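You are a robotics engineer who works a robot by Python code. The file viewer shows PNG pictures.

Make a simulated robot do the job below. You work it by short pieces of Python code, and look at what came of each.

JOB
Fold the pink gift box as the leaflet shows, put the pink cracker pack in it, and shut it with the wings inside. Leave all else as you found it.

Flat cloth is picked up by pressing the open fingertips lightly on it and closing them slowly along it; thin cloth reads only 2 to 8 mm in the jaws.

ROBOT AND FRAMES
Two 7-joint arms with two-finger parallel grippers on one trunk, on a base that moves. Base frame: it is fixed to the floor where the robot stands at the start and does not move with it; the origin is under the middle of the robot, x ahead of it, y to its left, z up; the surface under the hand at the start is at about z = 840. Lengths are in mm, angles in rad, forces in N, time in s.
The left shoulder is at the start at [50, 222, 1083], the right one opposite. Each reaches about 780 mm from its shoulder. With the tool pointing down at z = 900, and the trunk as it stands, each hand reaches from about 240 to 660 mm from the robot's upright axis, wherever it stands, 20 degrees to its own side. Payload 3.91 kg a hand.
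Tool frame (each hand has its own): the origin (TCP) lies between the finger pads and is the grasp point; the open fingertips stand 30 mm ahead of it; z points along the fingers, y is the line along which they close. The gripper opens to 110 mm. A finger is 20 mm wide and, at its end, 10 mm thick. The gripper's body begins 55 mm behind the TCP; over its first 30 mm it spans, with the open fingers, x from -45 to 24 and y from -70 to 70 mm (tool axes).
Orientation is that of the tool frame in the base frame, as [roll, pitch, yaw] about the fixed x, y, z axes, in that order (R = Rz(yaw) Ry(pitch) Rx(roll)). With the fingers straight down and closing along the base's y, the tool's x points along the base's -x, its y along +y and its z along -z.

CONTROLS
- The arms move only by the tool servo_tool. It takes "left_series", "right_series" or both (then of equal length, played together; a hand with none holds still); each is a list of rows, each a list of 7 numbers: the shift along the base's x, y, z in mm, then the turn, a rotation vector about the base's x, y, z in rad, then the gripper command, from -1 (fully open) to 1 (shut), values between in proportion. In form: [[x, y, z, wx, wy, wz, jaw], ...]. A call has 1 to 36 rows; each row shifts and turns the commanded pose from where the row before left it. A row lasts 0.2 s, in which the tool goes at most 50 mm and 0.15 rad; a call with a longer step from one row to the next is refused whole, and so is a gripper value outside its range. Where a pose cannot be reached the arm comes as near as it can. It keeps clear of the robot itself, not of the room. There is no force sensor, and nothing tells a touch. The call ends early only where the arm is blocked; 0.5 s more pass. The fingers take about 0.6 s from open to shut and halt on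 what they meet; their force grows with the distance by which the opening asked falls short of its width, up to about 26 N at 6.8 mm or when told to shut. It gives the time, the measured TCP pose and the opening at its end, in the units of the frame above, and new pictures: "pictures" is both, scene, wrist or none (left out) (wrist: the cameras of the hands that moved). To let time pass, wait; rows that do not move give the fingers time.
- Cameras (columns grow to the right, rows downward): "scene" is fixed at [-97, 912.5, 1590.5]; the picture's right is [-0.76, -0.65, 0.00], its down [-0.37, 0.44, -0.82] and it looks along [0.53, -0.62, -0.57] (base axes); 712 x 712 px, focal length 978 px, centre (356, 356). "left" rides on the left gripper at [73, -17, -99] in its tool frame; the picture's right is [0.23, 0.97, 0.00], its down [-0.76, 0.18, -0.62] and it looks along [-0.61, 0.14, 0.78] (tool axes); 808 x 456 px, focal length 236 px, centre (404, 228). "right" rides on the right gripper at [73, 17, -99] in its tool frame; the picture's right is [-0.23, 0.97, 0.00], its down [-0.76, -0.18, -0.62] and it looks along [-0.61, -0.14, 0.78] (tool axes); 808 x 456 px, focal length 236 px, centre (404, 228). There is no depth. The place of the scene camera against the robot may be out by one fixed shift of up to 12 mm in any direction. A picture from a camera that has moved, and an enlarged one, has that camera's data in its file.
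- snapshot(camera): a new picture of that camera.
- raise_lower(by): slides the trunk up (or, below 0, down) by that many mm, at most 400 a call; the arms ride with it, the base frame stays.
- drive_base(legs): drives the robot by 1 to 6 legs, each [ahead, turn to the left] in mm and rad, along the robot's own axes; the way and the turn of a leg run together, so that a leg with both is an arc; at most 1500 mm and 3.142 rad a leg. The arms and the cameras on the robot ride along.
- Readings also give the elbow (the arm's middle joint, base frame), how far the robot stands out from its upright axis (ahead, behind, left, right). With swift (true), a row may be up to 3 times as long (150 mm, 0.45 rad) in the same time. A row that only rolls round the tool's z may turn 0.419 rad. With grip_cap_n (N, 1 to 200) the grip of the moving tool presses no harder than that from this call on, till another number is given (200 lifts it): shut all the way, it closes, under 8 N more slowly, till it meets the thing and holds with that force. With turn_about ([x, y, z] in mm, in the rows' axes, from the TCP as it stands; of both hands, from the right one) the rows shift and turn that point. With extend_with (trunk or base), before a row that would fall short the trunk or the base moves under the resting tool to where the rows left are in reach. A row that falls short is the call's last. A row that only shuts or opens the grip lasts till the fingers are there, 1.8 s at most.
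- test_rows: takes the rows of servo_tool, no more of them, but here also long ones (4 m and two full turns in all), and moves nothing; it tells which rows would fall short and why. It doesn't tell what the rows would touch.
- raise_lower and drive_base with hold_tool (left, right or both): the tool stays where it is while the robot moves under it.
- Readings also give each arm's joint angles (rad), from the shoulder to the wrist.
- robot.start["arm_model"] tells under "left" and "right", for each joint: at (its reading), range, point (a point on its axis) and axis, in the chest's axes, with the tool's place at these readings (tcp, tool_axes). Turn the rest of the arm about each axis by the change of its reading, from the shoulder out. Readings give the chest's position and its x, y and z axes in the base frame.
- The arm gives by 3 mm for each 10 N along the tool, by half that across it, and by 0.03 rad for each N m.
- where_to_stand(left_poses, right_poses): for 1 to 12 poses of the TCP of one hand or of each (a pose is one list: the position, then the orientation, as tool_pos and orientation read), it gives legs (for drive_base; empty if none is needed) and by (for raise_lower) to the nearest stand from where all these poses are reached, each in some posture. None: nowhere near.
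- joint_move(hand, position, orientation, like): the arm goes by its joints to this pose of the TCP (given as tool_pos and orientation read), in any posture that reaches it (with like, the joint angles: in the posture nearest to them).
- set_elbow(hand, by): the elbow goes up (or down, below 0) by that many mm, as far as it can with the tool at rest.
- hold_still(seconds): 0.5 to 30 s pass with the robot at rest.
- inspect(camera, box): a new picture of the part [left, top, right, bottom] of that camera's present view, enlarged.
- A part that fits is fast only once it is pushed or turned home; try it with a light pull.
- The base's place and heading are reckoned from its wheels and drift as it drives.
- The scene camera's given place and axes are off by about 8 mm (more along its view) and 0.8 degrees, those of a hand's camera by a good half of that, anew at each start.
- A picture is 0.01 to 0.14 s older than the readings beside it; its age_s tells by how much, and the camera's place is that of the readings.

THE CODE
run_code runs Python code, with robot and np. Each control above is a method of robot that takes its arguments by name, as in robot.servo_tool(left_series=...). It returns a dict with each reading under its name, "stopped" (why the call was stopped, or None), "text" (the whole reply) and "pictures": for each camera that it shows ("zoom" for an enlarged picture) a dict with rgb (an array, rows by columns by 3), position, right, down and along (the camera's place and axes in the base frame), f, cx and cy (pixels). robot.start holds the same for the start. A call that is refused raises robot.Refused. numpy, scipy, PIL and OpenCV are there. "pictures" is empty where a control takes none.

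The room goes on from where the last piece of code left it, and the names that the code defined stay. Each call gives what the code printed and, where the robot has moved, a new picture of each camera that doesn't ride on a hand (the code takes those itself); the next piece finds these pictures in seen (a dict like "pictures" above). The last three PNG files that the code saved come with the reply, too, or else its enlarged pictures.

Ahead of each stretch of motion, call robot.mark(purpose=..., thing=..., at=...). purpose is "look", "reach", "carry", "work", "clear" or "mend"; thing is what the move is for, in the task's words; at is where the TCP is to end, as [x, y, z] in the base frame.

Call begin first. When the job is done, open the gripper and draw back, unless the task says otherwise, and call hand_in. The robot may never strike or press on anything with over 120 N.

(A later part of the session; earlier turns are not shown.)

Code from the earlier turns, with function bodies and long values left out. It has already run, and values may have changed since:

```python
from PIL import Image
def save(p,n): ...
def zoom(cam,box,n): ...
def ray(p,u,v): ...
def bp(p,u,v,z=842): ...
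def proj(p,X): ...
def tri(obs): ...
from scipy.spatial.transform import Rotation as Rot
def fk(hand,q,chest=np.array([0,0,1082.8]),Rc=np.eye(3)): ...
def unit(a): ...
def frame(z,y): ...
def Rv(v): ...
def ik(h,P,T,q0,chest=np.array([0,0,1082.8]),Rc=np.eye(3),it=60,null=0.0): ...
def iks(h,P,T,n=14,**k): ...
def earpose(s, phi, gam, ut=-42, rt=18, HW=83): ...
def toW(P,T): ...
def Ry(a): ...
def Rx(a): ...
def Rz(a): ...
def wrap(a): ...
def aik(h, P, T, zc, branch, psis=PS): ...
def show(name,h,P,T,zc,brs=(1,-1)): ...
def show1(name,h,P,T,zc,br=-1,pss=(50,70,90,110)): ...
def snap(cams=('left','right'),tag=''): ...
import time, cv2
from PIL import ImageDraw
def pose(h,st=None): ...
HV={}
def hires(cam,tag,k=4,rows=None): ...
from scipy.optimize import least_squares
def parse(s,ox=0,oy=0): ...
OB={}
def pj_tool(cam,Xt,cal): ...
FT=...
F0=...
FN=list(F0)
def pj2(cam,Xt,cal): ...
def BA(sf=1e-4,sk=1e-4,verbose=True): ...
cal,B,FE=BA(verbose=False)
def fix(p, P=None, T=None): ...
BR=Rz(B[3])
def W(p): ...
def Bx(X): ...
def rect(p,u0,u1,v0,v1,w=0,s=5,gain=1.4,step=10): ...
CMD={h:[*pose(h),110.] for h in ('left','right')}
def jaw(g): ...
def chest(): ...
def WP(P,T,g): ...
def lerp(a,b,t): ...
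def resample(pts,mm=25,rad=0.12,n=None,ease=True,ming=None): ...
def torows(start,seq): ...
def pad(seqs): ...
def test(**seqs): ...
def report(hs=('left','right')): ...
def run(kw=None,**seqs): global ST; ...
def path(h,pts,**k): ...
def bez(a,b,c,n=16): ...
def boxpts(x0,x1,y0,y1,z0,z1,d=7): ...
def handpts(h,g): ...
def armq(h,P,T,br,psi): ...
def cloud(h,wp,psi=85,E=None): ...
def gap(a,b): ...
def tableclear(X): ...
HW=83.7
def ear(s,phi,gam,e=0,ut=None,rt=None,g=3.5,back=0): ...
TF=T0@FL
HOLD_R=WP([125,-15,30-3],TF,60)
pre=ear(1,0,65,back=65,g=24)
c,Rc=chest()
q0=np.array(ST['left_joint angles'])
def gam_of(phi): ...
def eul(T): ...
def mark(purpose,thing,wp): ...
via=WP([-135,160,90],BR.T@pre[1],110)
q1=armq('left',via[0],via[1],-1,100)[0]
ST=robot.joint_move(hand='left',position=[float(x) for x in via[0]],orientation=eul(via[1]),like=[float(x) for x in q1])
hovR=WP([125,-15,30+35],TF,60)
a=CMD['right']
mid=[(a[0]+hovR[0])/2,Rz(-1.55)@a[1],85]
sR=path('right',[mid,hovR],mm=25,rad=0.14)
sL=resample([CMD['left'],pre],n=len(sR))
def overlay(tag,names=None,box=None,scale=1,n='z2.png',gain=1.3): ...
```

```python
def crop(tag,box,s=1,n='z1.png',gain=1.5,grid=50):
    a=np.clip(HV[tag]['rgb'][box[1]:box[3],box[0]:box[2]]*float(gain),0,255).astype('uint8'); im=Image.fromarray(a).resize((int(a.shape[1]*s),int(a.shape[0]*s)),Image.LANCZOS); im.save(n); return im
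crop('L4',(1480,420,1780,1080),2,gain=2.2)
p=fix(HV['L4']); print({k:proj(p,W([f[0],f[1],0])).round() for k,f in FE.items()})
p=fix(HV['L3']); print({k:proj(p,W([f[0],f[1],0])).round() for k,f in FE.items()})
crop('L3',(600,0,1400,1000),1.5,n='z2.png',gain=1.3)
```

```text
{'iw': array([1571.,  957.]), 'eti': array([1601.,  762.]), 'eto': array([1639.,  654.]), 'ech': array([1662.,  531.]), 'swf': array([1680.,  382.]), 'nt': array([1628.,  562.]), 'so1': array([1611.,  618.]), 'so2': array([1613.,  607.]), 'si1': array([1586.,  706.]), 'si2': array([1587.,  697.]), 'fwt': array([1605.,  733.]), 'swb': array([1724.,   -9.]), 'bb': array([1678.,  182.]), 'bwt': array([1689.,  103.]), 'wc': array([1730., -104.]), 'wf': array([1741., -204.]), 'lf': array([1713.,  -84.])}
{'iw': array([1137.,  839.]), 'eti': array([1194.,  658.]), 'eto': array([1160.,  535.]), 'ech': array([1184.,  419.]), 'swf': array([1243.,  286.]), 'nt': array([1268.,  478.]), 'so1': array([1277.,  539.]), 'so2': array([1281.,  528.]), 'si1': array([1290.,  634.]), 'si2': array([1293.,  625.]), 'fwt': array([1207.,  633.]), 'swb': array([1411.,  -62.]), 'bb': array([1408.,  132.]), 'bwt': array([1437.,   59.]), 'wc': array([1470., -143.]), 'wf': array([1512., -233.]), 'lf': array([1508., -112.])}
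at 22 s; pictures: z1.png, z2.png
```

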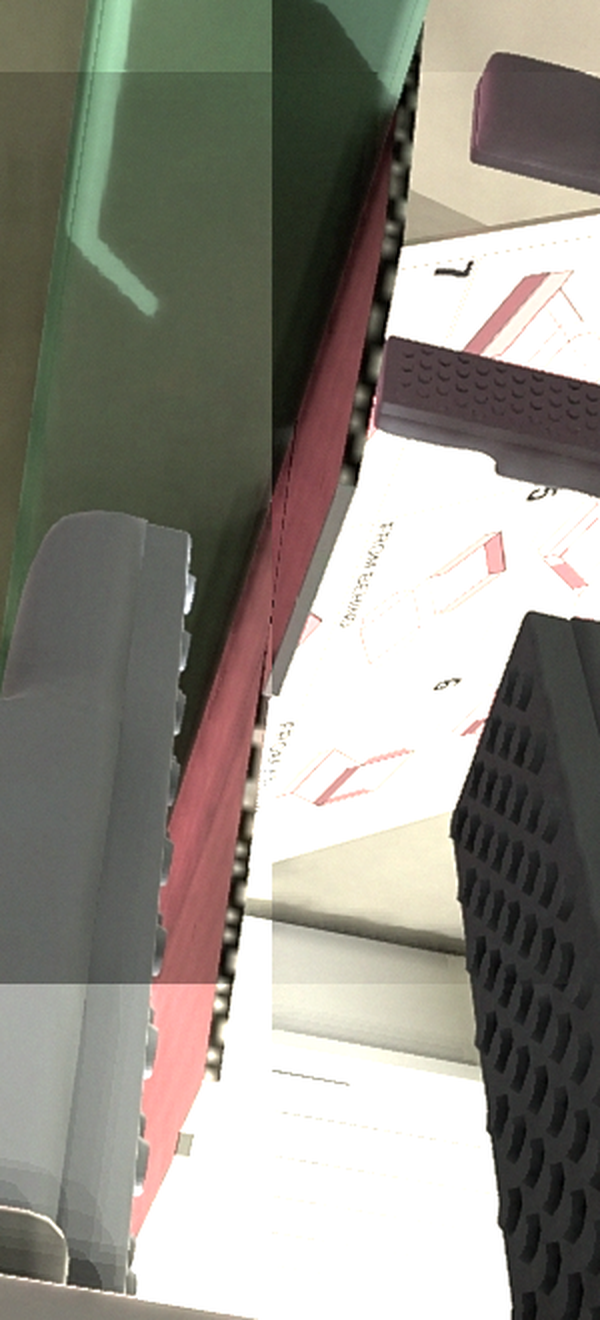

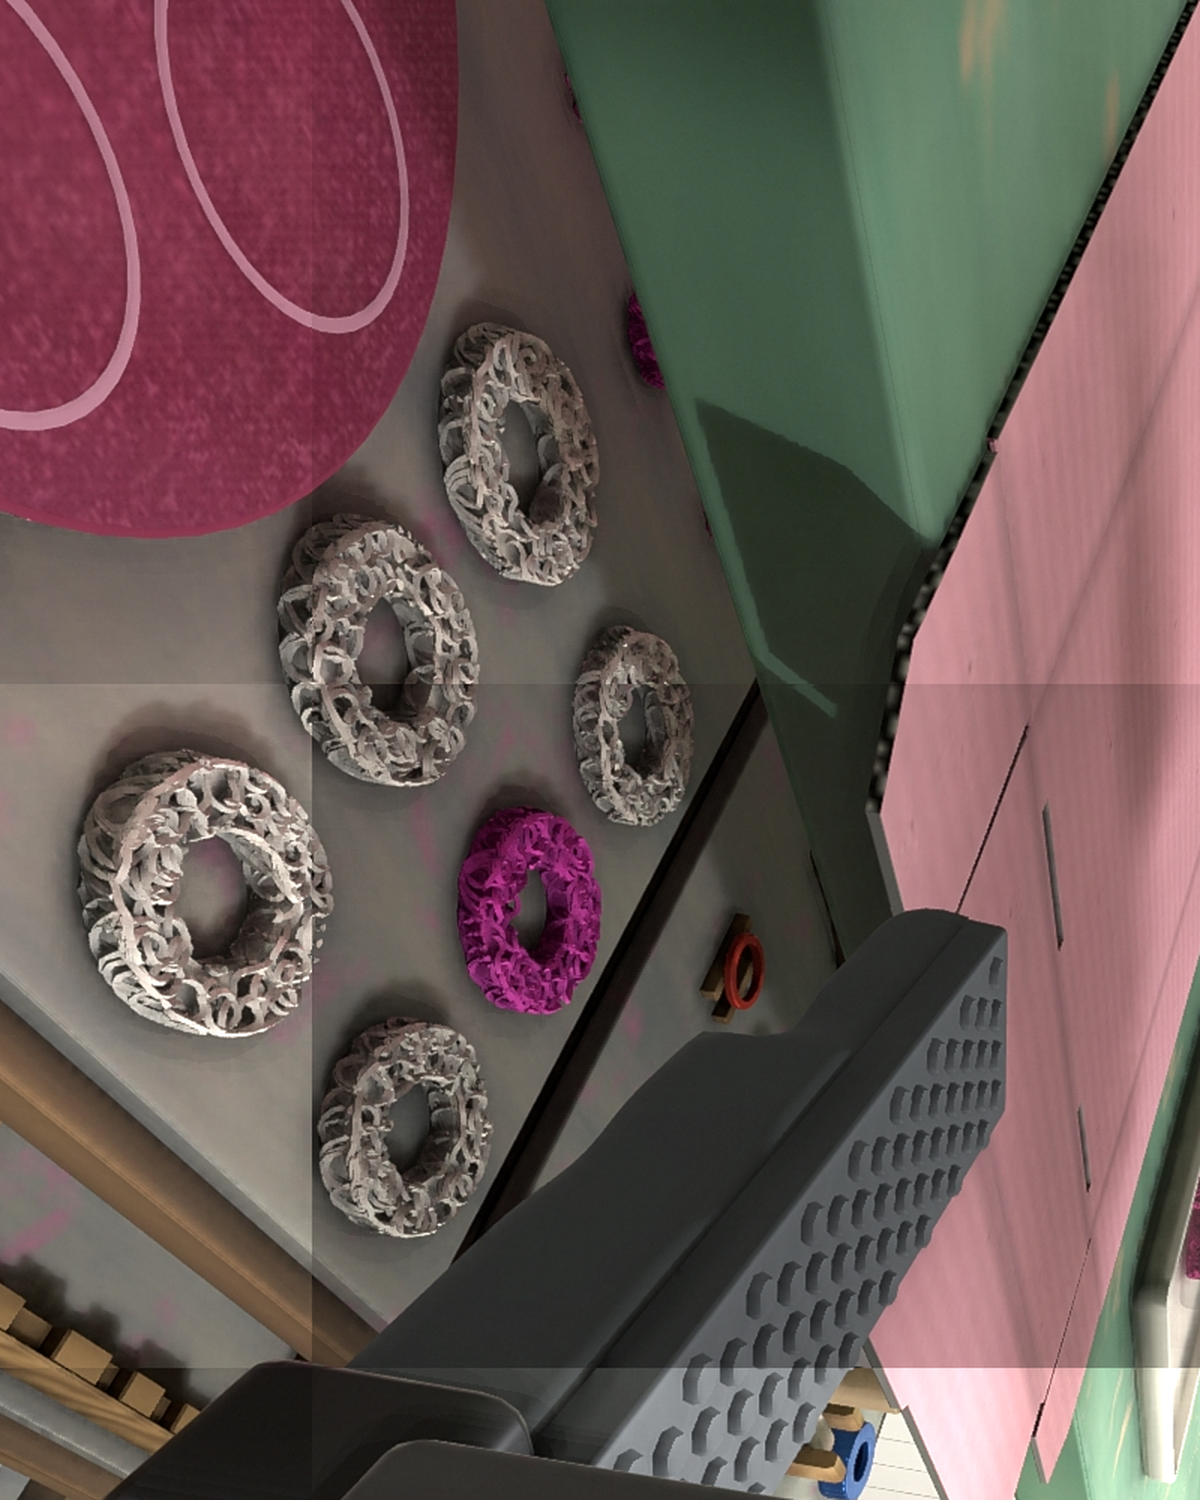

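```python
OB['L4']=parse("etoL (1660,663); etiL (1619.5,767.5); iwL (1590.5,960.5)")
OB['L3']=parse("etoL (1186.7,541.3); echL (1208.7,425); swfL (1266.7,294.7); ntL (1285.3,483.3)")
def montage(tag,names,n='z1.png',r=40,s=3):
    p=fix(HV[tag]); im=Image.new('RGB',(5*2*r*s,((len(names)+4)//5)*2*r*s)); d=ImageDraw.Draw(im); C={}
    for i,k in enumerate(names):
        f=FE[k[:-1]]; u,v=proj(p,W([f[0],f[1]*(1 if k[-1]=='L' else -1),0])).round().astype(int); C[k]=(u-r,v-r)
        im.paste(Image.fromarray(p['rgb']).crop((u-r,v-r,u+r,v+r)).resize((2*r*s,2*r*s),Image.LANCZOS),((i%5)*2*r*s,(i//5)*2*r*s)); d.text(((i%5)*2*r*s+3,(i//5)*2*r*s+3),k,fill='yellow')
    im.save(n); return lambda k,x,y:(C[k][0]+(x%(2*r*s))/s,C[k][1]+(y%(2*r*s))/s)
mR4=montage('R4',['bwtL','bbL','swbL','bbR','swbR','so1L','si1L','si1R','so1R','ntL'])
```

```text
at 22 s; pictures: z1.png
```

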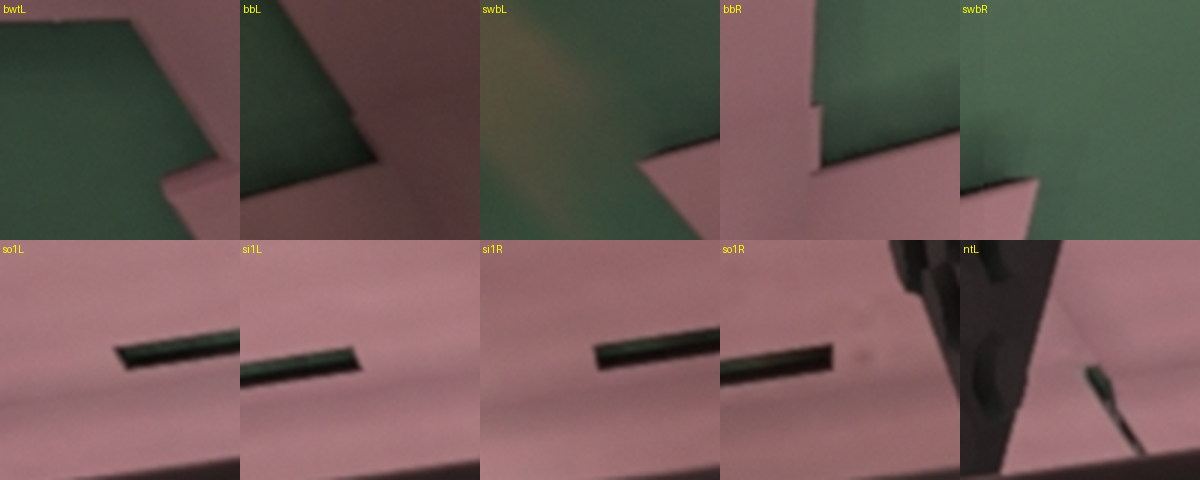

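```python
OB['R4']={k:mR4(k,x,y) for k,(x,y) in dict(bwtL=(160,181),bbL=(380,161),swbL=(637,163),bbR=(819,170),swbR=(1040,178),so1L=(125,371),si1L=(363,370),si1R=(598,371),so1R=(833,370),ntL=(1092,367)).items()}
def BA2(sp=0.5,sr=0.002,sf=1e-4,sk=1e-4,sfg=0.5,skip=()):
    tags=[t for t in OB if t not in skip]
    def unpack(x):
        return {'left':x[0:8],'right':x[8:16]},x[16:20],x[20:23],x[23:23+2*len(FN)].reshape(-1,2),x[23+2*len(FN):].reshape(-1,6)
    def res(x,det=False):
        cal,B,fg,F,dv=unpack(x); out=[];D={}
        for c in cal:
            out+=list(cal[c]/np.array([7,7,7,.01,.01,.01,sf,sk]))
            for X,uv in FT[c]:
                X=np.array(X,float); X[0]*=1+fg[0]/10; X[2]+=fg[1]; X[1]+=np.sign(X[1])*fg[2]; e=pj2(c,X,cal[c])[0]-uv; out+=list(e/1.5); D[c+str(X.round())]=e
        out+=list(fg/sfg); out+=[(F[FN.index('nt'),0])/0.01]
        for i,t in enumerate(tags):
            p=HV[t]; out+=list(dv[i]/np.array([sp]*3+[sr]*3)); T=Rv(dv[i,3:])@p['T']; P=p['P']+dv[i,:3]
            for k,uv in OB[t].items():
                f=F[FN.index(k[:-1])]; X=np.array([B[0],B[1],B[2]])+Rz(B[3])@np.array([f[0],f[1]*(1 if k[-1]=='L' else -1),0])
                e=pj2(p['cam'],T.T@(X-P),cal[p['cam']])[0]-uv; out+=list(e/1.5); D[t+k]=e
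        return D if det else np.array(out)
    x0=np.r_[np.zeros(16),371,286,842,0.129,0,0,0,np.array([F0[k] for k in FN]).ravel(),np.zeros(6*len(tags))]
    s=least_squares(res,x0,loss='soft_l1',x_scale='jac'); cal,B,fg,F,dv=unpack(s.x); sd=np.sqrt(np.diag(np.linalg.inv(s.jac.T@s.jac)))
    print('cost',s.cost,len(s.fun)); print(cal); print('B',B,'sd',sd[16:20],'fg',fg); print({k:tuple(f.round(1)) for k,f in zip(FN,F)})
    for t,d in zip(tags,dv): print(t,d)
    print({k:e.round(1) for k,e in res(s.x,True).items() if np.abs(e).max()>3.5})
    return cal,B,dict(zip(FN,F)),dict(zip(tags,dv))
r1=BA2(); r2=BA2(sp=2,sr=0.005); r3=BA2(sf=0.03,sk=0.03)
```

```text
cost 27.71790354518447 296
{'left': array([-3.6891, -3.7509,  0.5652,  0.0031, -0.0009, -0.0062,  0.    , -0.    ]), 'right': array([-5.5305, -1.1602,  9.9663,  0.    ,  0.0001, -0.0006,  0.    , -0.    ])}
B [369.3719 284.0925 842.3178   0.1408] sd [0.3371 0.3071 0.4428 0.0014] fg [-0.1921 -0.9624  0.9357]
{'iw': (-101.1, 78.4), 'eti': (-59.2, 85.7), 'eto': (-59.3, 120.1), 'ech': (-39.4, 130.0), 'swf': (0.2, 131.4), 'nt': (0.0, 84.7), 'so1': (1.0, 64.6), 'so2': (4.5, 64.8), 'si1': (0.9, 27.8), 'si2': (4.5, 27.7), 'fwt': (-50.4, 84.2), 'swb': (170.1, 131.5), 'bb': (170.2, 83.8), 'bwt': (220.9, 83.5), 'wc': (271.2, 121.1), 'wf': (366.5, 120.6), 'lf': (387.7, 80.6)}
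L1 [-0.1622  0.1511  0.1191 -0.0006  0.0005 -0.0005]
L2 [ 0.3869  0.0187 -0.0717  0.0008 -0.0005  0.0001]
R1 [ 0.1041  0.2809  0.0123  0.0004 -0.0005  0.0009]
R2 [-0.0841 -0.2161 -0.0026 -0.0011  0.0001  0.0014]
L4 [ 0.2195  0.0851 -0.5656  0.0001  0.0004  0.0002]
L3 [-0.2214 -0.376  -0.1005 -0.0006  0.0005 -0.0003]
R4 [-0.1799  0.0067  0.7657  0.     -0.0002 -0.0013]
{'L1echL': array([-0.5,  5.2])}
cost 22.706603637565223 296
{'left': array([-4.0729, -3.67  ,  1.7171,  0.0029,  0.0003, -0.006 ,  0.    , -0.    ]), 'right': array([-5.8177, -1.2668, 11.2528, -0.0005,  0.0001, -0.0002,  0.    , -0.    ])}
B [369.4516 284.2445 841.8558   0.1407] sd [0.9644 0.912  1.2226 0.0026] fg [-0.2309 -0.1938  0.7122]
{'iw': (-100.9, 78.3), 'eti': (-59.0, 85.6), 'eto': (-59.2, 119.9), 'ech': (-39.3, 129.8), 'swf': (0.2, 131.2), 'nt': (-0.0, 84.5), 'so1': (0.9, 64.5), 'so2': (4.5, 64.7), 'si1': (0.9, 27.8), 'si2': (4.5, 27.7), 'fwt': (-50.3, 84.0), 'swb': (169.7, 131.3), 'bb': (169.8, 83.7), 'bwt': (220.5, 83.4), 'wc': (270.7, 120.9), 'wf': (365.9, 120.4), 'lf': (387.1, 80.5)}
L1 [ 0.0694 -0.0801  0.3798 -0.001  -0.0004 -0.0006]
L2 [ 1.3936 -0.1275 -0.2203  0.0001 -0.0001 -0.0006]
R1 [-0.0712  0.614   0.422  -0.0003 -0.0005  0.0014]
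R2 [-0.3462 -0.1453  0.1234 -0.0009 -0.0002  0.0019]
L4 [-0.1027  0.1643 -1.0759 -0.0007  0.0006 -0.0005]
L3 [-0.4693 -0.5209 -0.9858 -0.0012  0.0005  0.0006]
R4 [-0.2429  0.1058  1.3901  0.0005 -0.0007 -0.0011]
{'L1echL': array([-0.7,  5. ])}
cost 26.6113339002138 296
{'left': array([-3.0924, -3.8504,  0.4506,  0.0028, -0.0025, -0.0059,  0.0022, -0.0007]), 'right': array([-5.38  , -0.9577, 10.2386,  0.0008, -0.0009,  0.0004, -0.001 , -0.0018])}
B [369.3695 284.1576 842.3511   0.1398] sd [0.3958 0.3164 0.4368 0.0016] fg [-0.1615 -0.6392  1.0762]
{'iw': (-101.2, 78.5), 'eti': (-59.2, 85.8), 'eto': (-59.4, 120.2), 'ech': (-39.4, 130.1), 'swf': (0.2, 131.5), 'nt': (-0.0, 84.7), 'so1': (1.0, 64.6), 'so2': (4.6, 64.8), 'si1': (1.0, 27.8), 'si2': (4.6, 27.7), 'fwt': (-50.4, 84.2), 'swb': (170.3, 131.6), 'bb': (170.4, 83.9), 'bwt': (221.3, 83.5), 'wc': (271.6, 121.4), 'wf': (367.2, 120.9), 'lf': (388.4, 80.7)}
L1 [-0.1882  0.0772  0.0466 -0.0002  0.0001 -0.0005]
L2 [ 0.2148  0.018  -0.0687  0.0007 -0.0004 -0.0003]
R1 [ 0.1962  0.2627  0.0414  0.0003 -0.0006  0.0004]
R2 [-0.0528 -0.1912 -0.0218 -0.0011 -0.0002  0.0011]
L4 [ 0.2383  0.129  -0.4875  0.      0.0004  0.0002]
L3 [-0.2058 -0.2996 -0.076  -0.0005  0.0005 -0.    ]
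R4 [-0.1882 -0.0161  0.816  -0.0003 -0.0006 -0.0012]
{'L1echL': array([-0.4,  5. ])}
at 22 s; pictures: none, as the robot has not moved
```

```python
cal,B,FE,_=r1; CAL={c:cal[c][:6].copy() for c in cal}; BO=np.array([B[0],B[1],842.1]); BR=Rz(B[3]); BO0,BR0=BO.copy(),BR.copy()
SO=parse("lfL (112,339); lfR (460,79); wfL (64,435); wfR (584,38); wcL (305,550); wcR (812,125); bwtL (525,539); bwtR (867,235); bbL (662,603); bbR (1002,287); swbL (555,706); swbR (1086,208); swfL (1077,958); swfR (1562,389); ntL (1176,845); ntR (1488,477); etiR (1672,548); etoR (1726,481); etiL (1371,939); etoL (1301,1026); iwR (1797,618); iwL (1533,984); so2L (1202,789); so1L (1212,794); si2L (1274,705); si1L (1284,710); si2R (1376,586); si1R (1386,590); so2R (1440,511); so1R (1450,515)",300,1400)
def feat(k): f=FE[k[:-1]]; return np.array([f[0],f[1]*(1 if k[-1]=='L' else -1),0])
def scam(p,x):
    q=dict(p); R=Rv(x[3:]); q.update(position=p['position']+x[:3],right=R@p['right'],down=R@p['down'],along=R@p['along']); return q
s=least_squares(lambda x:np.r_[np.concatenate([proj(scam(HV['S1'],x),W(feat(k)))-uv for k,uv in SO.items()])/1.5,x[:3]/25,x[3:]/0.03],np.zeros(6),loss='soft_l1'); SC=s.x; print(SC,np.abs(s.fun).max(),s.fun.std())
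_fix=fix
def fix(p,P=None,T=None): return scam(p,SC) if p['cam']=='scene' else _fix(p,P,T)
WM=-0.85
HOLD_R=WP([125,-15,30-3.5],TF,60)
g0=ear(1,0,65,g=20); g0[0]=g0[0]+[0,0,-0.7]
sL=path('left',[g0],mm=14); sR=path('right',[HOLD_R],n=len(sL))
mark('reach','pink gift box (left ear)',g0)
run(left=sL,right=sR)
def look(cam,tag,box=None,s=0.5,n=None,gain=1.3,rows=None):
    p=hires(cam,tag,rows=rows); H,Wd=p['rgb'].shape[:2]; box=box or (0,0,Wd,H if cam=='scene' else 1368); return crop(tag,box,s,n or f'v_{cam}.png',gain)
def Z(cam,box,n=None,gain=1.0):
    p=robot.inspect(camera=cam,box=list(box))['pictures']['zoom']; p['cam']=cam
    if cam!='scene': p['P'],p['T']=pose(cam)
    Image.fromarray(np.clip(p['rgb']*float(gain),0,255).astype('uint8')).save(n or f'v_{cam}.png'); return fix(p)
zl=Z('left',(310,110,512,290),gain=1.4); zs=Z('scene',(300,470,500,670))
```

```text
[-14.7538  -0.43     5.1593   0.0034  -0.0172   0.007 ] 1.403656640317119 0.5486601914059334
['t: 23.1', "left joints allow a turn about the tool's z of: [4.363, -2.269]", "right joints allow a turn about the tool's z of: [2.269, -3.665]"] stopped: None chest z 1212.5
left tcp [-60.  120.    0.1] tip [-32.9 107.2   0.1] err [-0.8  1.6  1.7] [ 0.004 -0.003 -0.004] open 21.0 q [-0.26  0.71 -0.77  1.82 -2.   -0.61  0.83]
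right tcp [124.5 -14.5  29. ] tip [124.5 -14.5  -1. ] err [-0.5  0.5  2.5] [-0.001  0.001  0.002] open 60.3 q [ 1.29 -0.14 -1.62  0.62 -1.73  1.34  0.74]
at 23 s; pictures: scene, v_left.png, v_scene.png
```

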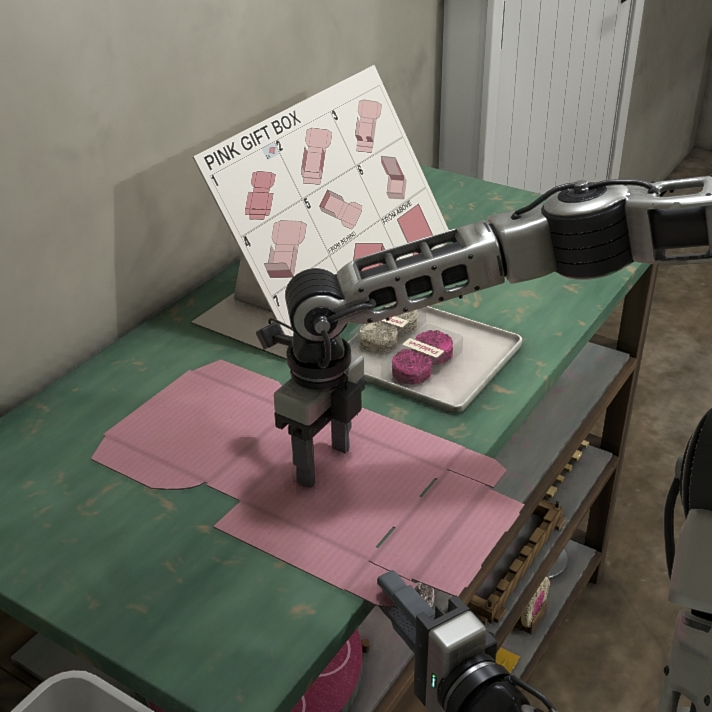

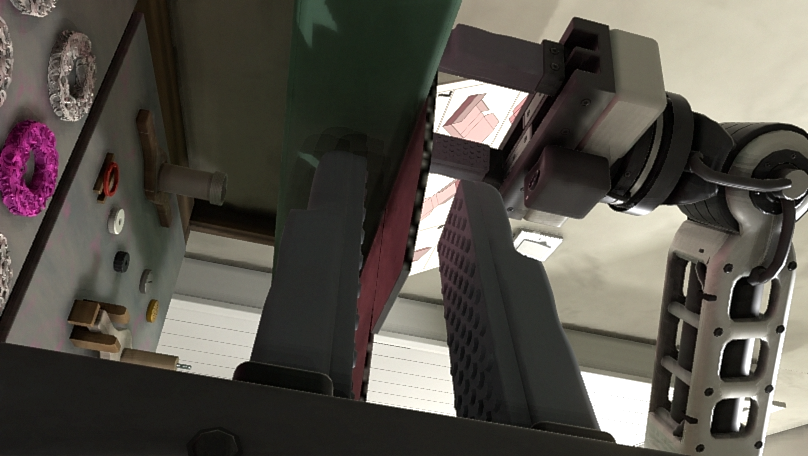

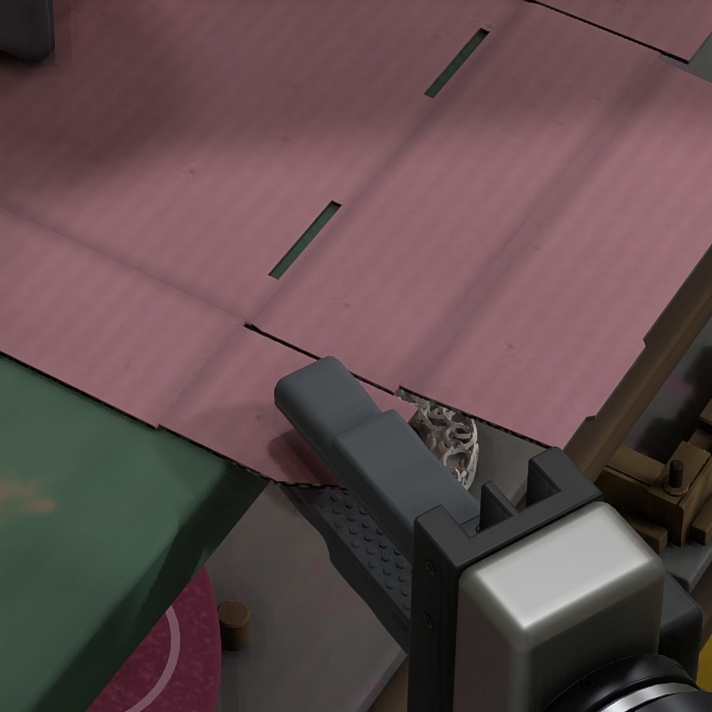

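```python
def wallpath(s,p0,p1,g=3.5,step=3): 
    n=max(1,int(np.ceil(abs(p1-p0)/step))); return [ear(s,p,gam_of(p),g=g) for p in np.linspace(p0,p1,n+1)]
cl=[list(CMD['left'][:2])+[3.5]]
up=resample([cl[0]]+wallpath(1,3,110),mm=12,rad=0.1); print(len(up))
test(left=cl+up)
```

```text
22
every row is in reach
at 23 s; pictures: scene
```

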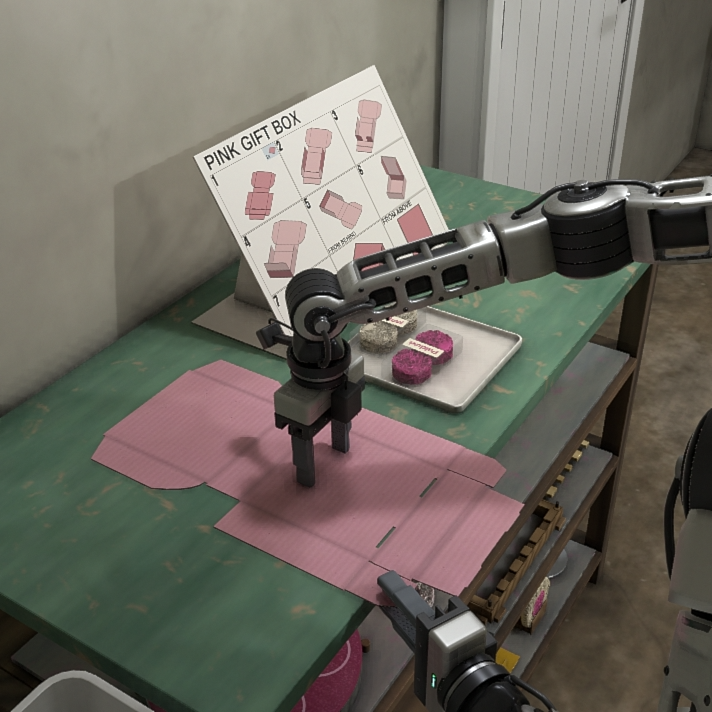

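```python
mark('work','pink gift box (left wall)',up[-1])
run(left=cl+up[:10])
zl=Z('left',(210,0,614,300),gain=1.3); zs=Z('scene',(190,400,500,710))
```

```text
['t: 26.0', "left joints allow a turn about the tool's z of: [2.793, -3.491]"] stopped: None chest z 1209.4
left tcp [-58.6 108.6  30.9] tip [-34.2  97.8  17.2] err [-1.6  0.4  1. ] [ 0.001 -0.     0.004] open 4.5 q [-0.08  0.87 -0.86  2.24 -0.51 -0.73 -1.21]
right tcp [124.1 -13.3  30.5] tip [124.1 -13.4   0.5] err [-0.9  1.7  4. ] [-0.001  0.001  0.   ] open 60.3 q [ 1.3  -0.14 -1.62  0.62 -1.73  1.34  0.74]
at 26 s; pictures: scene, v_left.png, v_scene.png
```

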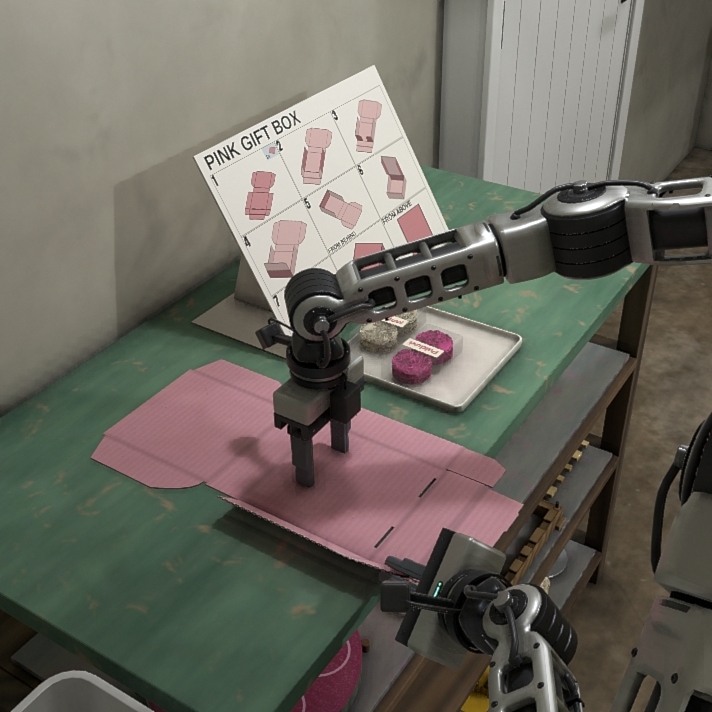

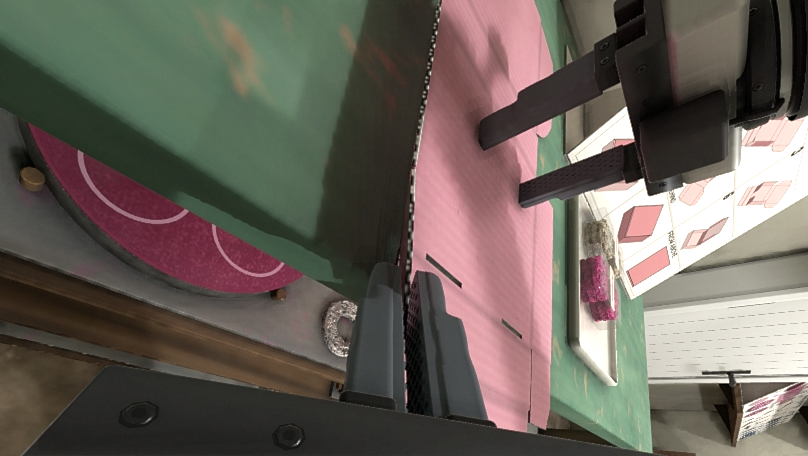

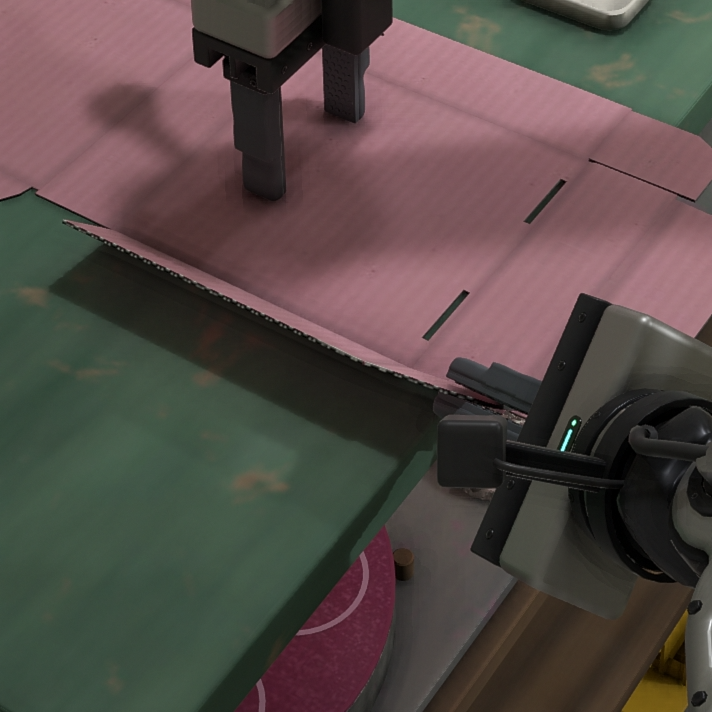

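```python
run(left=up[10:])
zl=Z('left',(210,0,614,300),gain=1.3); zs=Z('scene',(190,400,500,710)); zr=Z('right',(100,60,500,330))
```

```text
['t: 28.9', "left joints allow a turn about the tool's z of: [2.094, -4.712]"] stopped: None chest z 1209.9
left tcp [-50.2  66.8  45.4] tip [-37.1  76.   20.1] err [-2.6 -0.3  0.8] [ 0.001  0.001 -0.002] open 3.7 q [ 0.85  0.41 -1.46  2.04  0.41 -2.   -1.77]
right tcp [124.4 -13.4  31. ] tip [124.5 -13.4   1. ] err [-0.6  1.6  4.5] [-0.002 -0.005 -0.001] open 60.1 q [ 1.3  -0.14 -1.62  0.62 -1.73  1.34  0.74]
at 29 s; pictures: scene, v_left.png, v_scene.png, v_right.png
```

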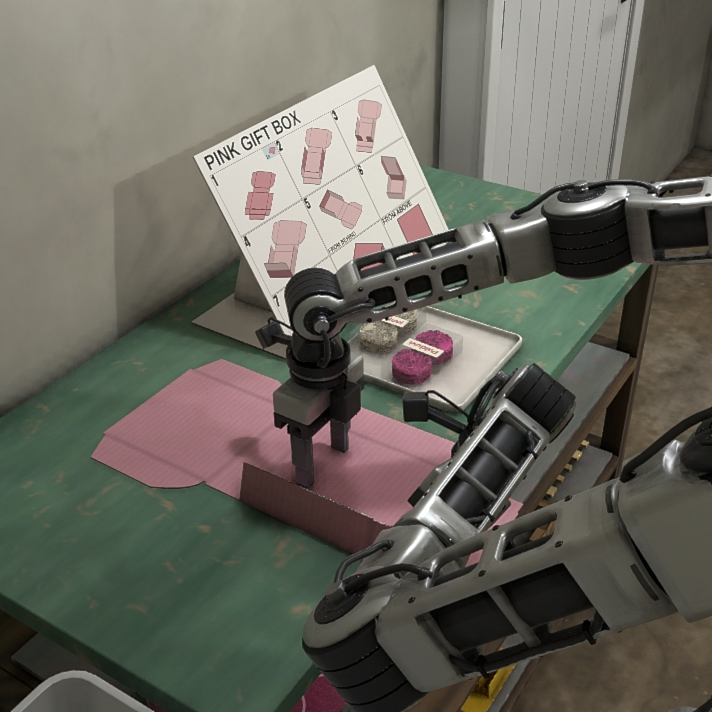

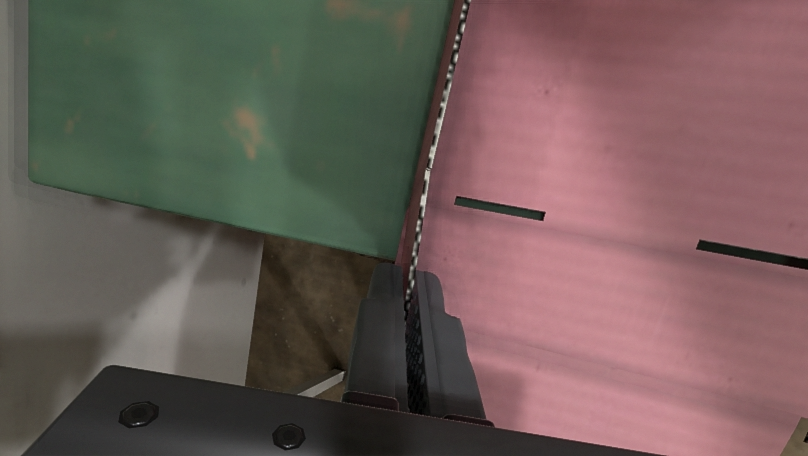

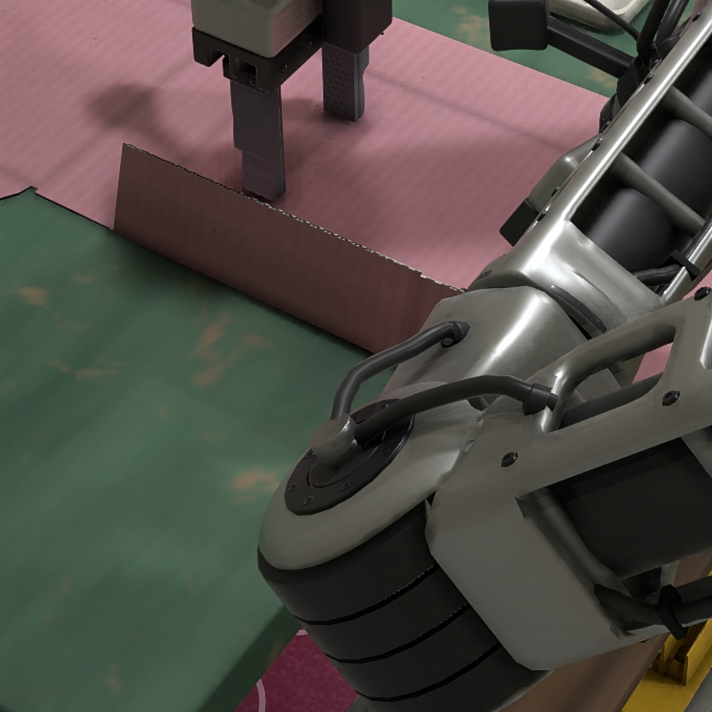

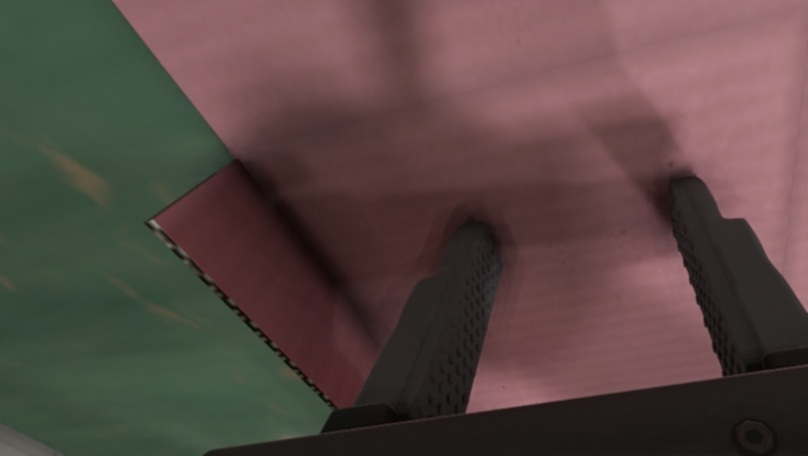

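```python
def track(tag,names,r=22,ref='S1'):
    # template match flat corners against the reference scene picture
    out={}
    g=lambda im:(im[...,0].astype('float32')-im[...,1].astype('float32'))/(im.astype('float32').sum(-1)+20)
    A=g(HV[ref]['rgb']); Bm=g(HV[tag]['rgb']); p=fix(HV[tag])
    for k in names:
        u,v=np.round(SO[k]).astype(int); pu,pv=proj(p,W(feat(k))).round().astype(int); m=45
        res=cv2.matchTemplate(Bm[pv-r-m:pv+r+m,pu-r-m:pu+r+m],A[v-r:v+r,u-r:u+r],cv2.TM_CCOEFF_NORMED); _,sc,_,(x,y)=cv2.minMaxLoc(res)
        if sc>0.85: out[k]=np.array([pu-m+x,pv-m+y],float)+(np.array(SO[k])-[u,v])
    return out
def locate(tag,names=('lfL','lfR','wfL','wfR','wcL','wcR','bwtL','bwtR','so1L','si1L','si1R','so1R','swbR','etoR','iwR','iwL'),update=True):
    global BO,BR
    ob=track(tag,names); p=fix(HV[tag]); th0=np.arctan2(BR[1,0],BR[0,0])
    s=least_squares(lambda x:np.concatenate([proj(p,np.r_[x[:2],BO[2]]+Rz(x[2])@feat(k))-uv for k,uv in ob.items()]),np.r_[BO[:2],th0],loss='soft_l1')
    print('used',list(ob),'shift',Bx(np.r_[s.x[:2],BO[2]]).round(1),'yaw',round(s.x[2]-th0,4),'res',np.abs(s.fun).max().round(1))
    if update: BO=np.r_[s.x[:2],BO[2]]; BR=Rz(s.x[2])
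def onplane(p,u,v,axis,val):
    o,d=ray(p,u,v); o=Bx(o); d=d@BR; return (o+d*(val-o[axis])/d[axis]).round(1)
def wallang(p,u,v,uu,s): X=onplane(p,u,v,0,uu); return X,round(np.degrees(np.arctan2(X[2]-WM,s*X[1]-HW)),1),round(np.hypot(X[2]-WM,s*X[1]-HW),1)
hires('scene','S',rows=[1,2,3]); locate('S')
print(wallang(zs,124,144,170.2,1),wallang(zr,149,222,170.2,1),wallang(zl,428,168,0,1))
```

```text
used ['lfL', 'lfR', 'wfL', 'wfR', 'wcL', 'wcR', 'bwtL', 'iwR'] shift [1.6 0.5 0. ] yaw -0.0062 res 1.9
(array([170.2,  70.5,  45. ]), 106.1, 47.7) (array([170.2,  65.2,  49.5]), 110.2, 53.6) (array([ 0. , 70.5, 45.4]), 105.9, 48.1)
at 29 s; pictures: 161_zoom.png, 162_zoom.png, 163_zoom.png
```

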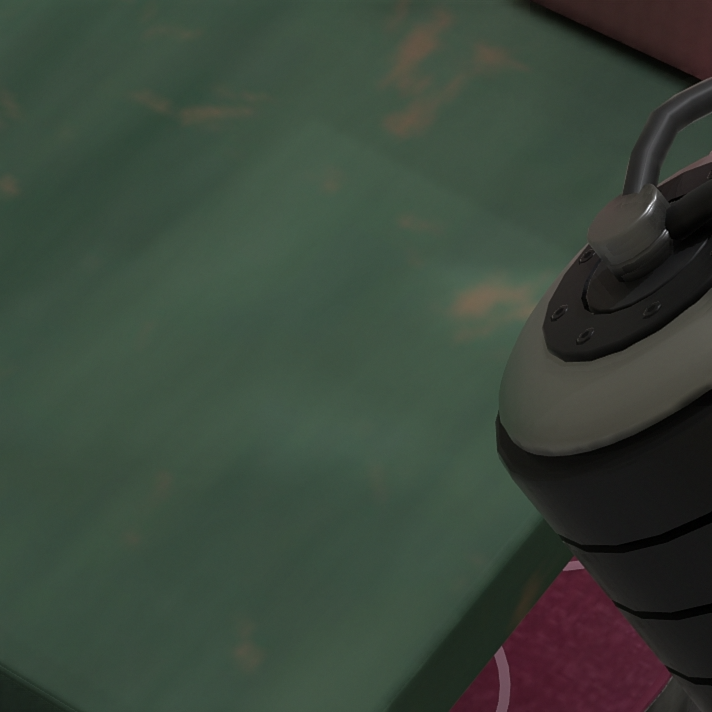

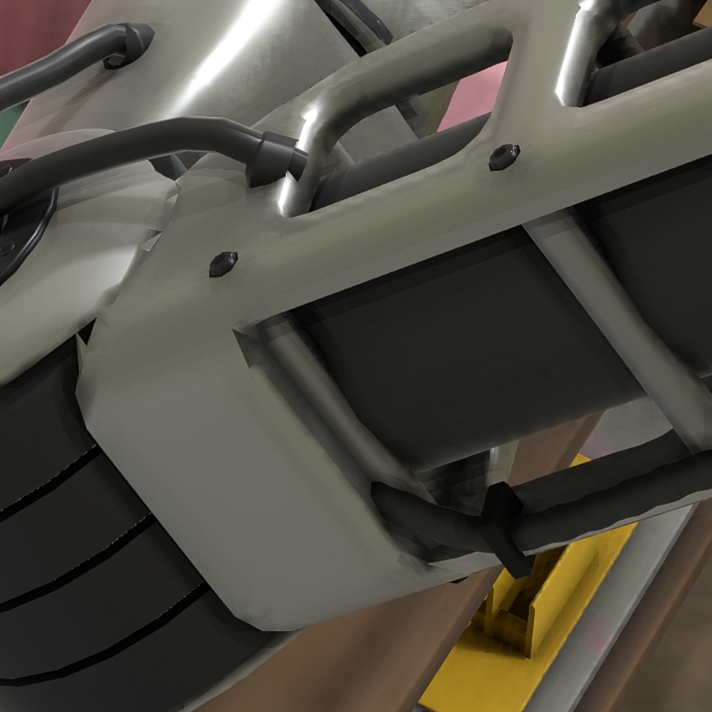

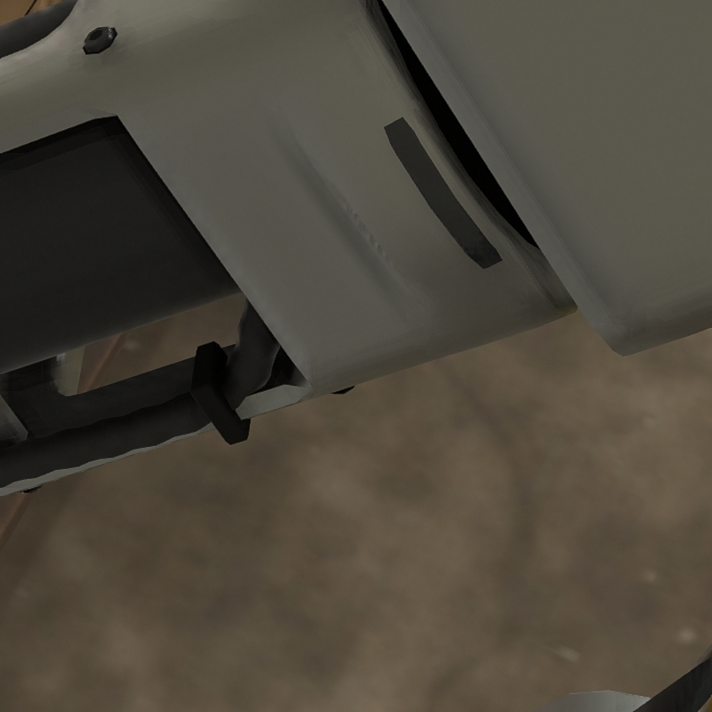

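```python
def meas(h): P,T=pose(h); return [P,T,CMD[h][2]]
def test(**seqs):
    seqs=pad(seqs); r=robot.test_rows(**{h+'_series':torows(meas(h),s[:36]) for h,s in seqs.items()}); print(r['text']); return r
def run(kw=None,**seqs):
    global ST
    seqs=pad(seqs); n=len(next(iter(seqs.values())))
    for i in range(0,n,36):
        r=robot.servo_tool(**{h+'_series':torows(meas(h),s[i:i+36]) for h,s in seqs.items()},**(kw or {})); ST=r
        for h,s in seqs.items(): CMD[h]=list(s[i:i+36][-1])
        extra=[l for l in r['text'].split('\n') if not any(l.startswith(k) for k in ('left_','right_','trunk travel','robot x','stands out','chest','left joints','right joints'))]
        print(extra,'stopped:',r['stopped'],'chest z',r['chest position'][2])
        if r['stopped']: 
            report(); raise RuntimeError('stopped')
    report()
def path(h,pts,**k): return resample([meas(h)]+list(pts),**k)
def hold(h,depth=3.0):
    P,T=pose(h); P=P.copy(); P[2]=BO[2]-depth-30*T[2,2]; return [[P,CMD[h][1],CMD[h][2]]]
sL=path('left',[ear(1,101,20,g=12),ear(1,92,12,g=22)],mm=8,rad=0.08)
mark('work','pink gift box (left wall)',sL[-1])
run(left=sL,right=hold('right'))
zl=Z('left',(210,0,614,300),gain=1.3); zs=Z('scene',(190,400,500,710))
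```

```text
['t: 30.9'] stopped: None chest z 1209.9
left tcp [-39.5  82.6  50. ] tip [-33.2  83.6  20.7] err [2.  0.6 0.4] [-0.    -0.003  0.002] open 22.3 q [ 0.8   0.59 -1.19  2.05  0.75 -1.73 -1.87]
right tcp [122.7 -13.2  30.1] tip [122.9 -13.2   0.1] err [-0.1 -0.1  3.1] [-0.002 -0.006 -0.001] open 60.3 q [ 1.29 -0.14 -1.62  0.62 -1.73  1.34  0.74]
at 31 s; pictures: scene, v_left.png, v_scene.png
```

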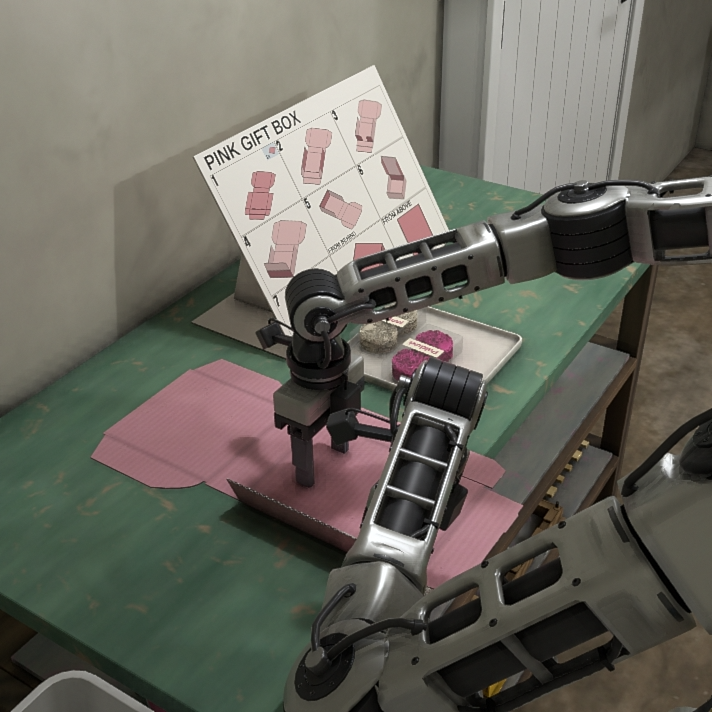

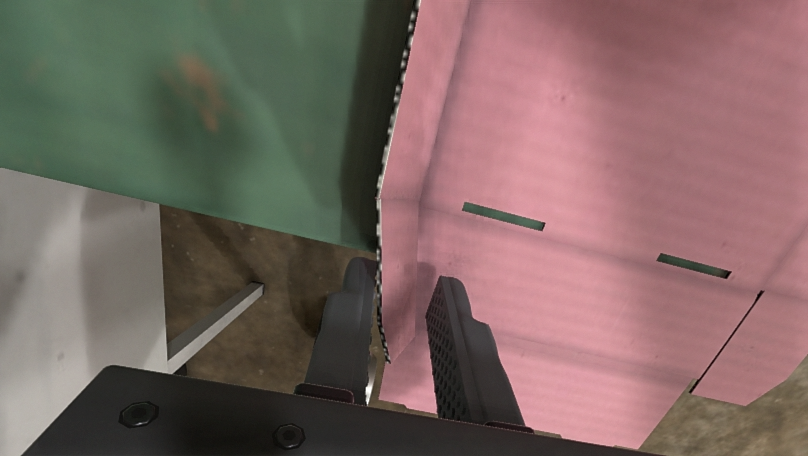

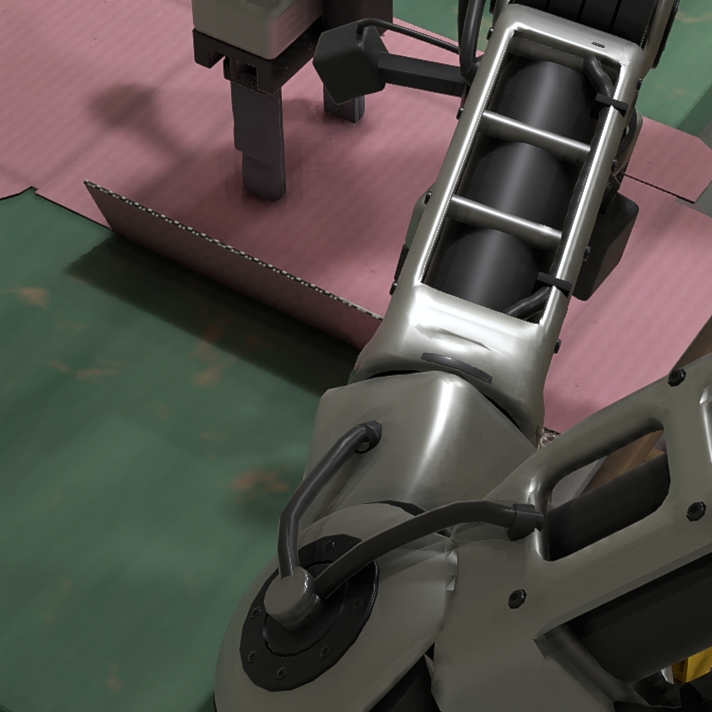

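```python
print(wallang(zs,85,182,170.2,1),wallang(zl,379,198,0,1))
print('slots',[onplane(zl,u,v,2,0) for u,v in ((465,202),(546,223),(660,253),(732,271),(762,292))])
zl2=Z('left',(350,110,450,260),gain=1.5)
zr=Z('right',(100,60,500,330))
```

```text
(array([170.2, 100.2,  43.1]), 69.4, 46.9) (array([  0. , 100.1,  52.5]), 72.9, 55.8)
slots [array([ 3.2, 64.9,  0. ]), array([ 3.2, 28.1,  0. ]), array([  3.1, -27.4,   0. ]), array([  3.4, -64.5,   0. ]), array([ -2.1, -85. ,   0. ])]
at 31 s; pictures: v_left.png, v_right.png
```

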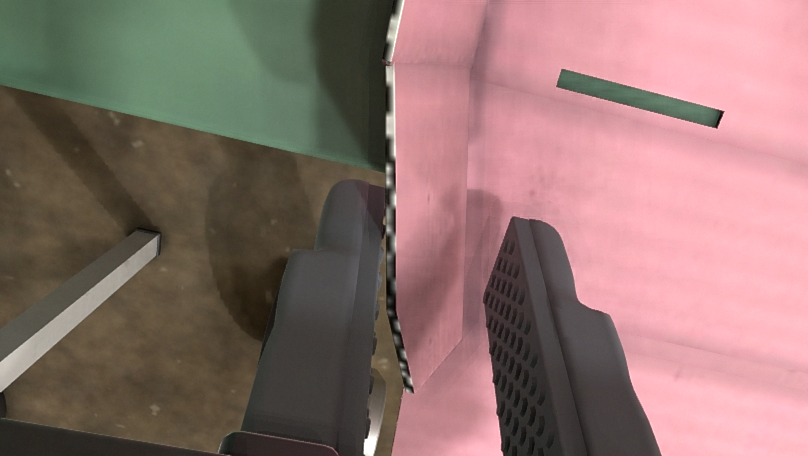

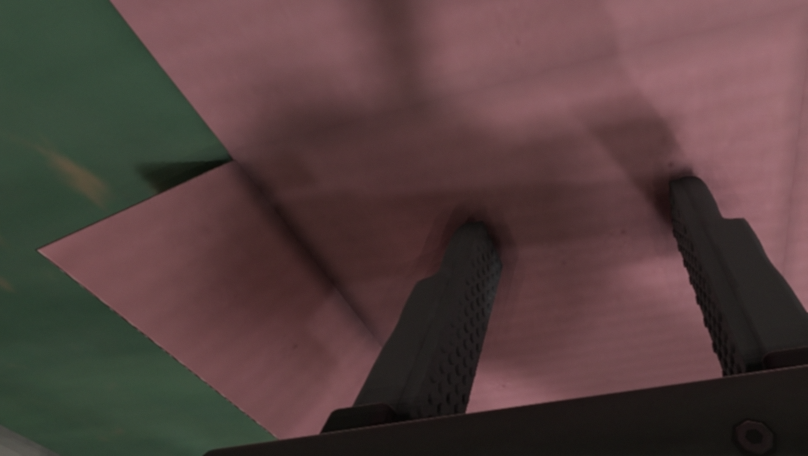

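```python
def curE(h): return np.array(ST[h+'_elbow'],float)
def boardclear(X):
    b=Bx(X); m=(b[:,0]>-104)&(np.abs(b[:,1])<135); return b[m,2].min().round(1)
XR=cloud('right',meas('right'),E=curE('right'))
for ph in (120,130,136,142):
  for g in (20,28):
    wp=ear(1,ph,g,rt=24,g=2.8); X=cloud('left',wp,psi=100); print(ph,g,gap(XR,X),boardclear(X),[armq('left',wp[0],wp[1],-1,p)[0][4:].round(1) for p in (80,100,120)])
pts=[ear(1,94,14,g=2.8,rt=21)]+[ear(1,p,np.interp(p,[94,120],[14,26]),rt=np.interp(p,[94,136],[21,24]),g=2.8) for p in range(97,137,3)]
sL=[pts[0]]+resample(pts,mm=12,rad=0.09); test(left=sL)
for e in (110,125,135,145):
  for g in (0,-12):
    wp=ear(1,88,g,e); X=cloud('left',wp,psi=70); print('ear',e,g,gap(XR,X),boardclear(X))
```

```text
120 20 (39, array([-81., -73., 229.])) 11.3 [array([ 0.8, -2. , -1.6]), array([ 1. , -1.8, -1.4]), array([ 1.3, -1.5, -1.3])]
120 28 (60, array([-23., -25., 181.])) 10.2 [array([ 0.6, -2. , -1.6]), array([ 0.9, -1.8, -1.3]), array([ 1.1, -1.5, -1.2])]
130 20 (31, array([-77., -96., 213.])) 7.6 [array([ 0.8, -2.1, -1.6]), array([ 1.1, -1.9, -1.5]), array([ 1.3, -1.6, -1.4])]
130 28 (56, array([-111.,  -90.,  207.])) 6.6 [array([ 0.6, -2.1, -1.6]), array([ 0.9, -1.9, -1.4]), array([ 1.2, -1.7, -1.3])]
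136 20 (34, array([ -78., -109.,  200.])) 5.2 [array([ 0.8, -2.2, -1.7]), array([ 1.1, -2. , -1.5]), array([ 1.3, -1.7, -1.4])]
136 28 (56, array([-23., -43., 173.])) 4.4 [array([ 0.6, -2.2, -1.7]), array([ 1. , -2. , -1.5]), array([ 1.2, -1.7, -1.3])]
142 20 (42, array([ -81., -122.,  186.])) 2.8 [array([ 0.7, -2.2, -1.7]), array([ 1.1, -2. , -1.6]), array([ 1.4, -1.8, -1.5])]
142 28 (61, array([-23., -60., 158.])) 2.1 [array([ 0.6, -2.2, -1.7]), array([ 1. , -2. , -1.5]), array([ 1.2, -1.8, -1.4])]
every row is in reach
ear 110 0 (18, array([ 58.,  22., 124.])) 20.8
ear 110 -12 (35, array([ 51.,  42., 131.])) 18.6
ear 125 0 (19, array([ 68.,  36., 124.])) 20.6
ear 125 -12 (38, array([ 61.,  57., 130.])) 18.4
ear 135 0 (18, array([ 81.,  53., 123.])) 20.5
ear 135 -12 (39, array([ 65.,  68., 130.])) 18.3
ear 145 0 (20, array([ 60.,  31., 124.])) 20.3
ear 145 -12 (42, array([ 42.,  43., 131.])) 18.1
at 31 s; pictures: scene
```

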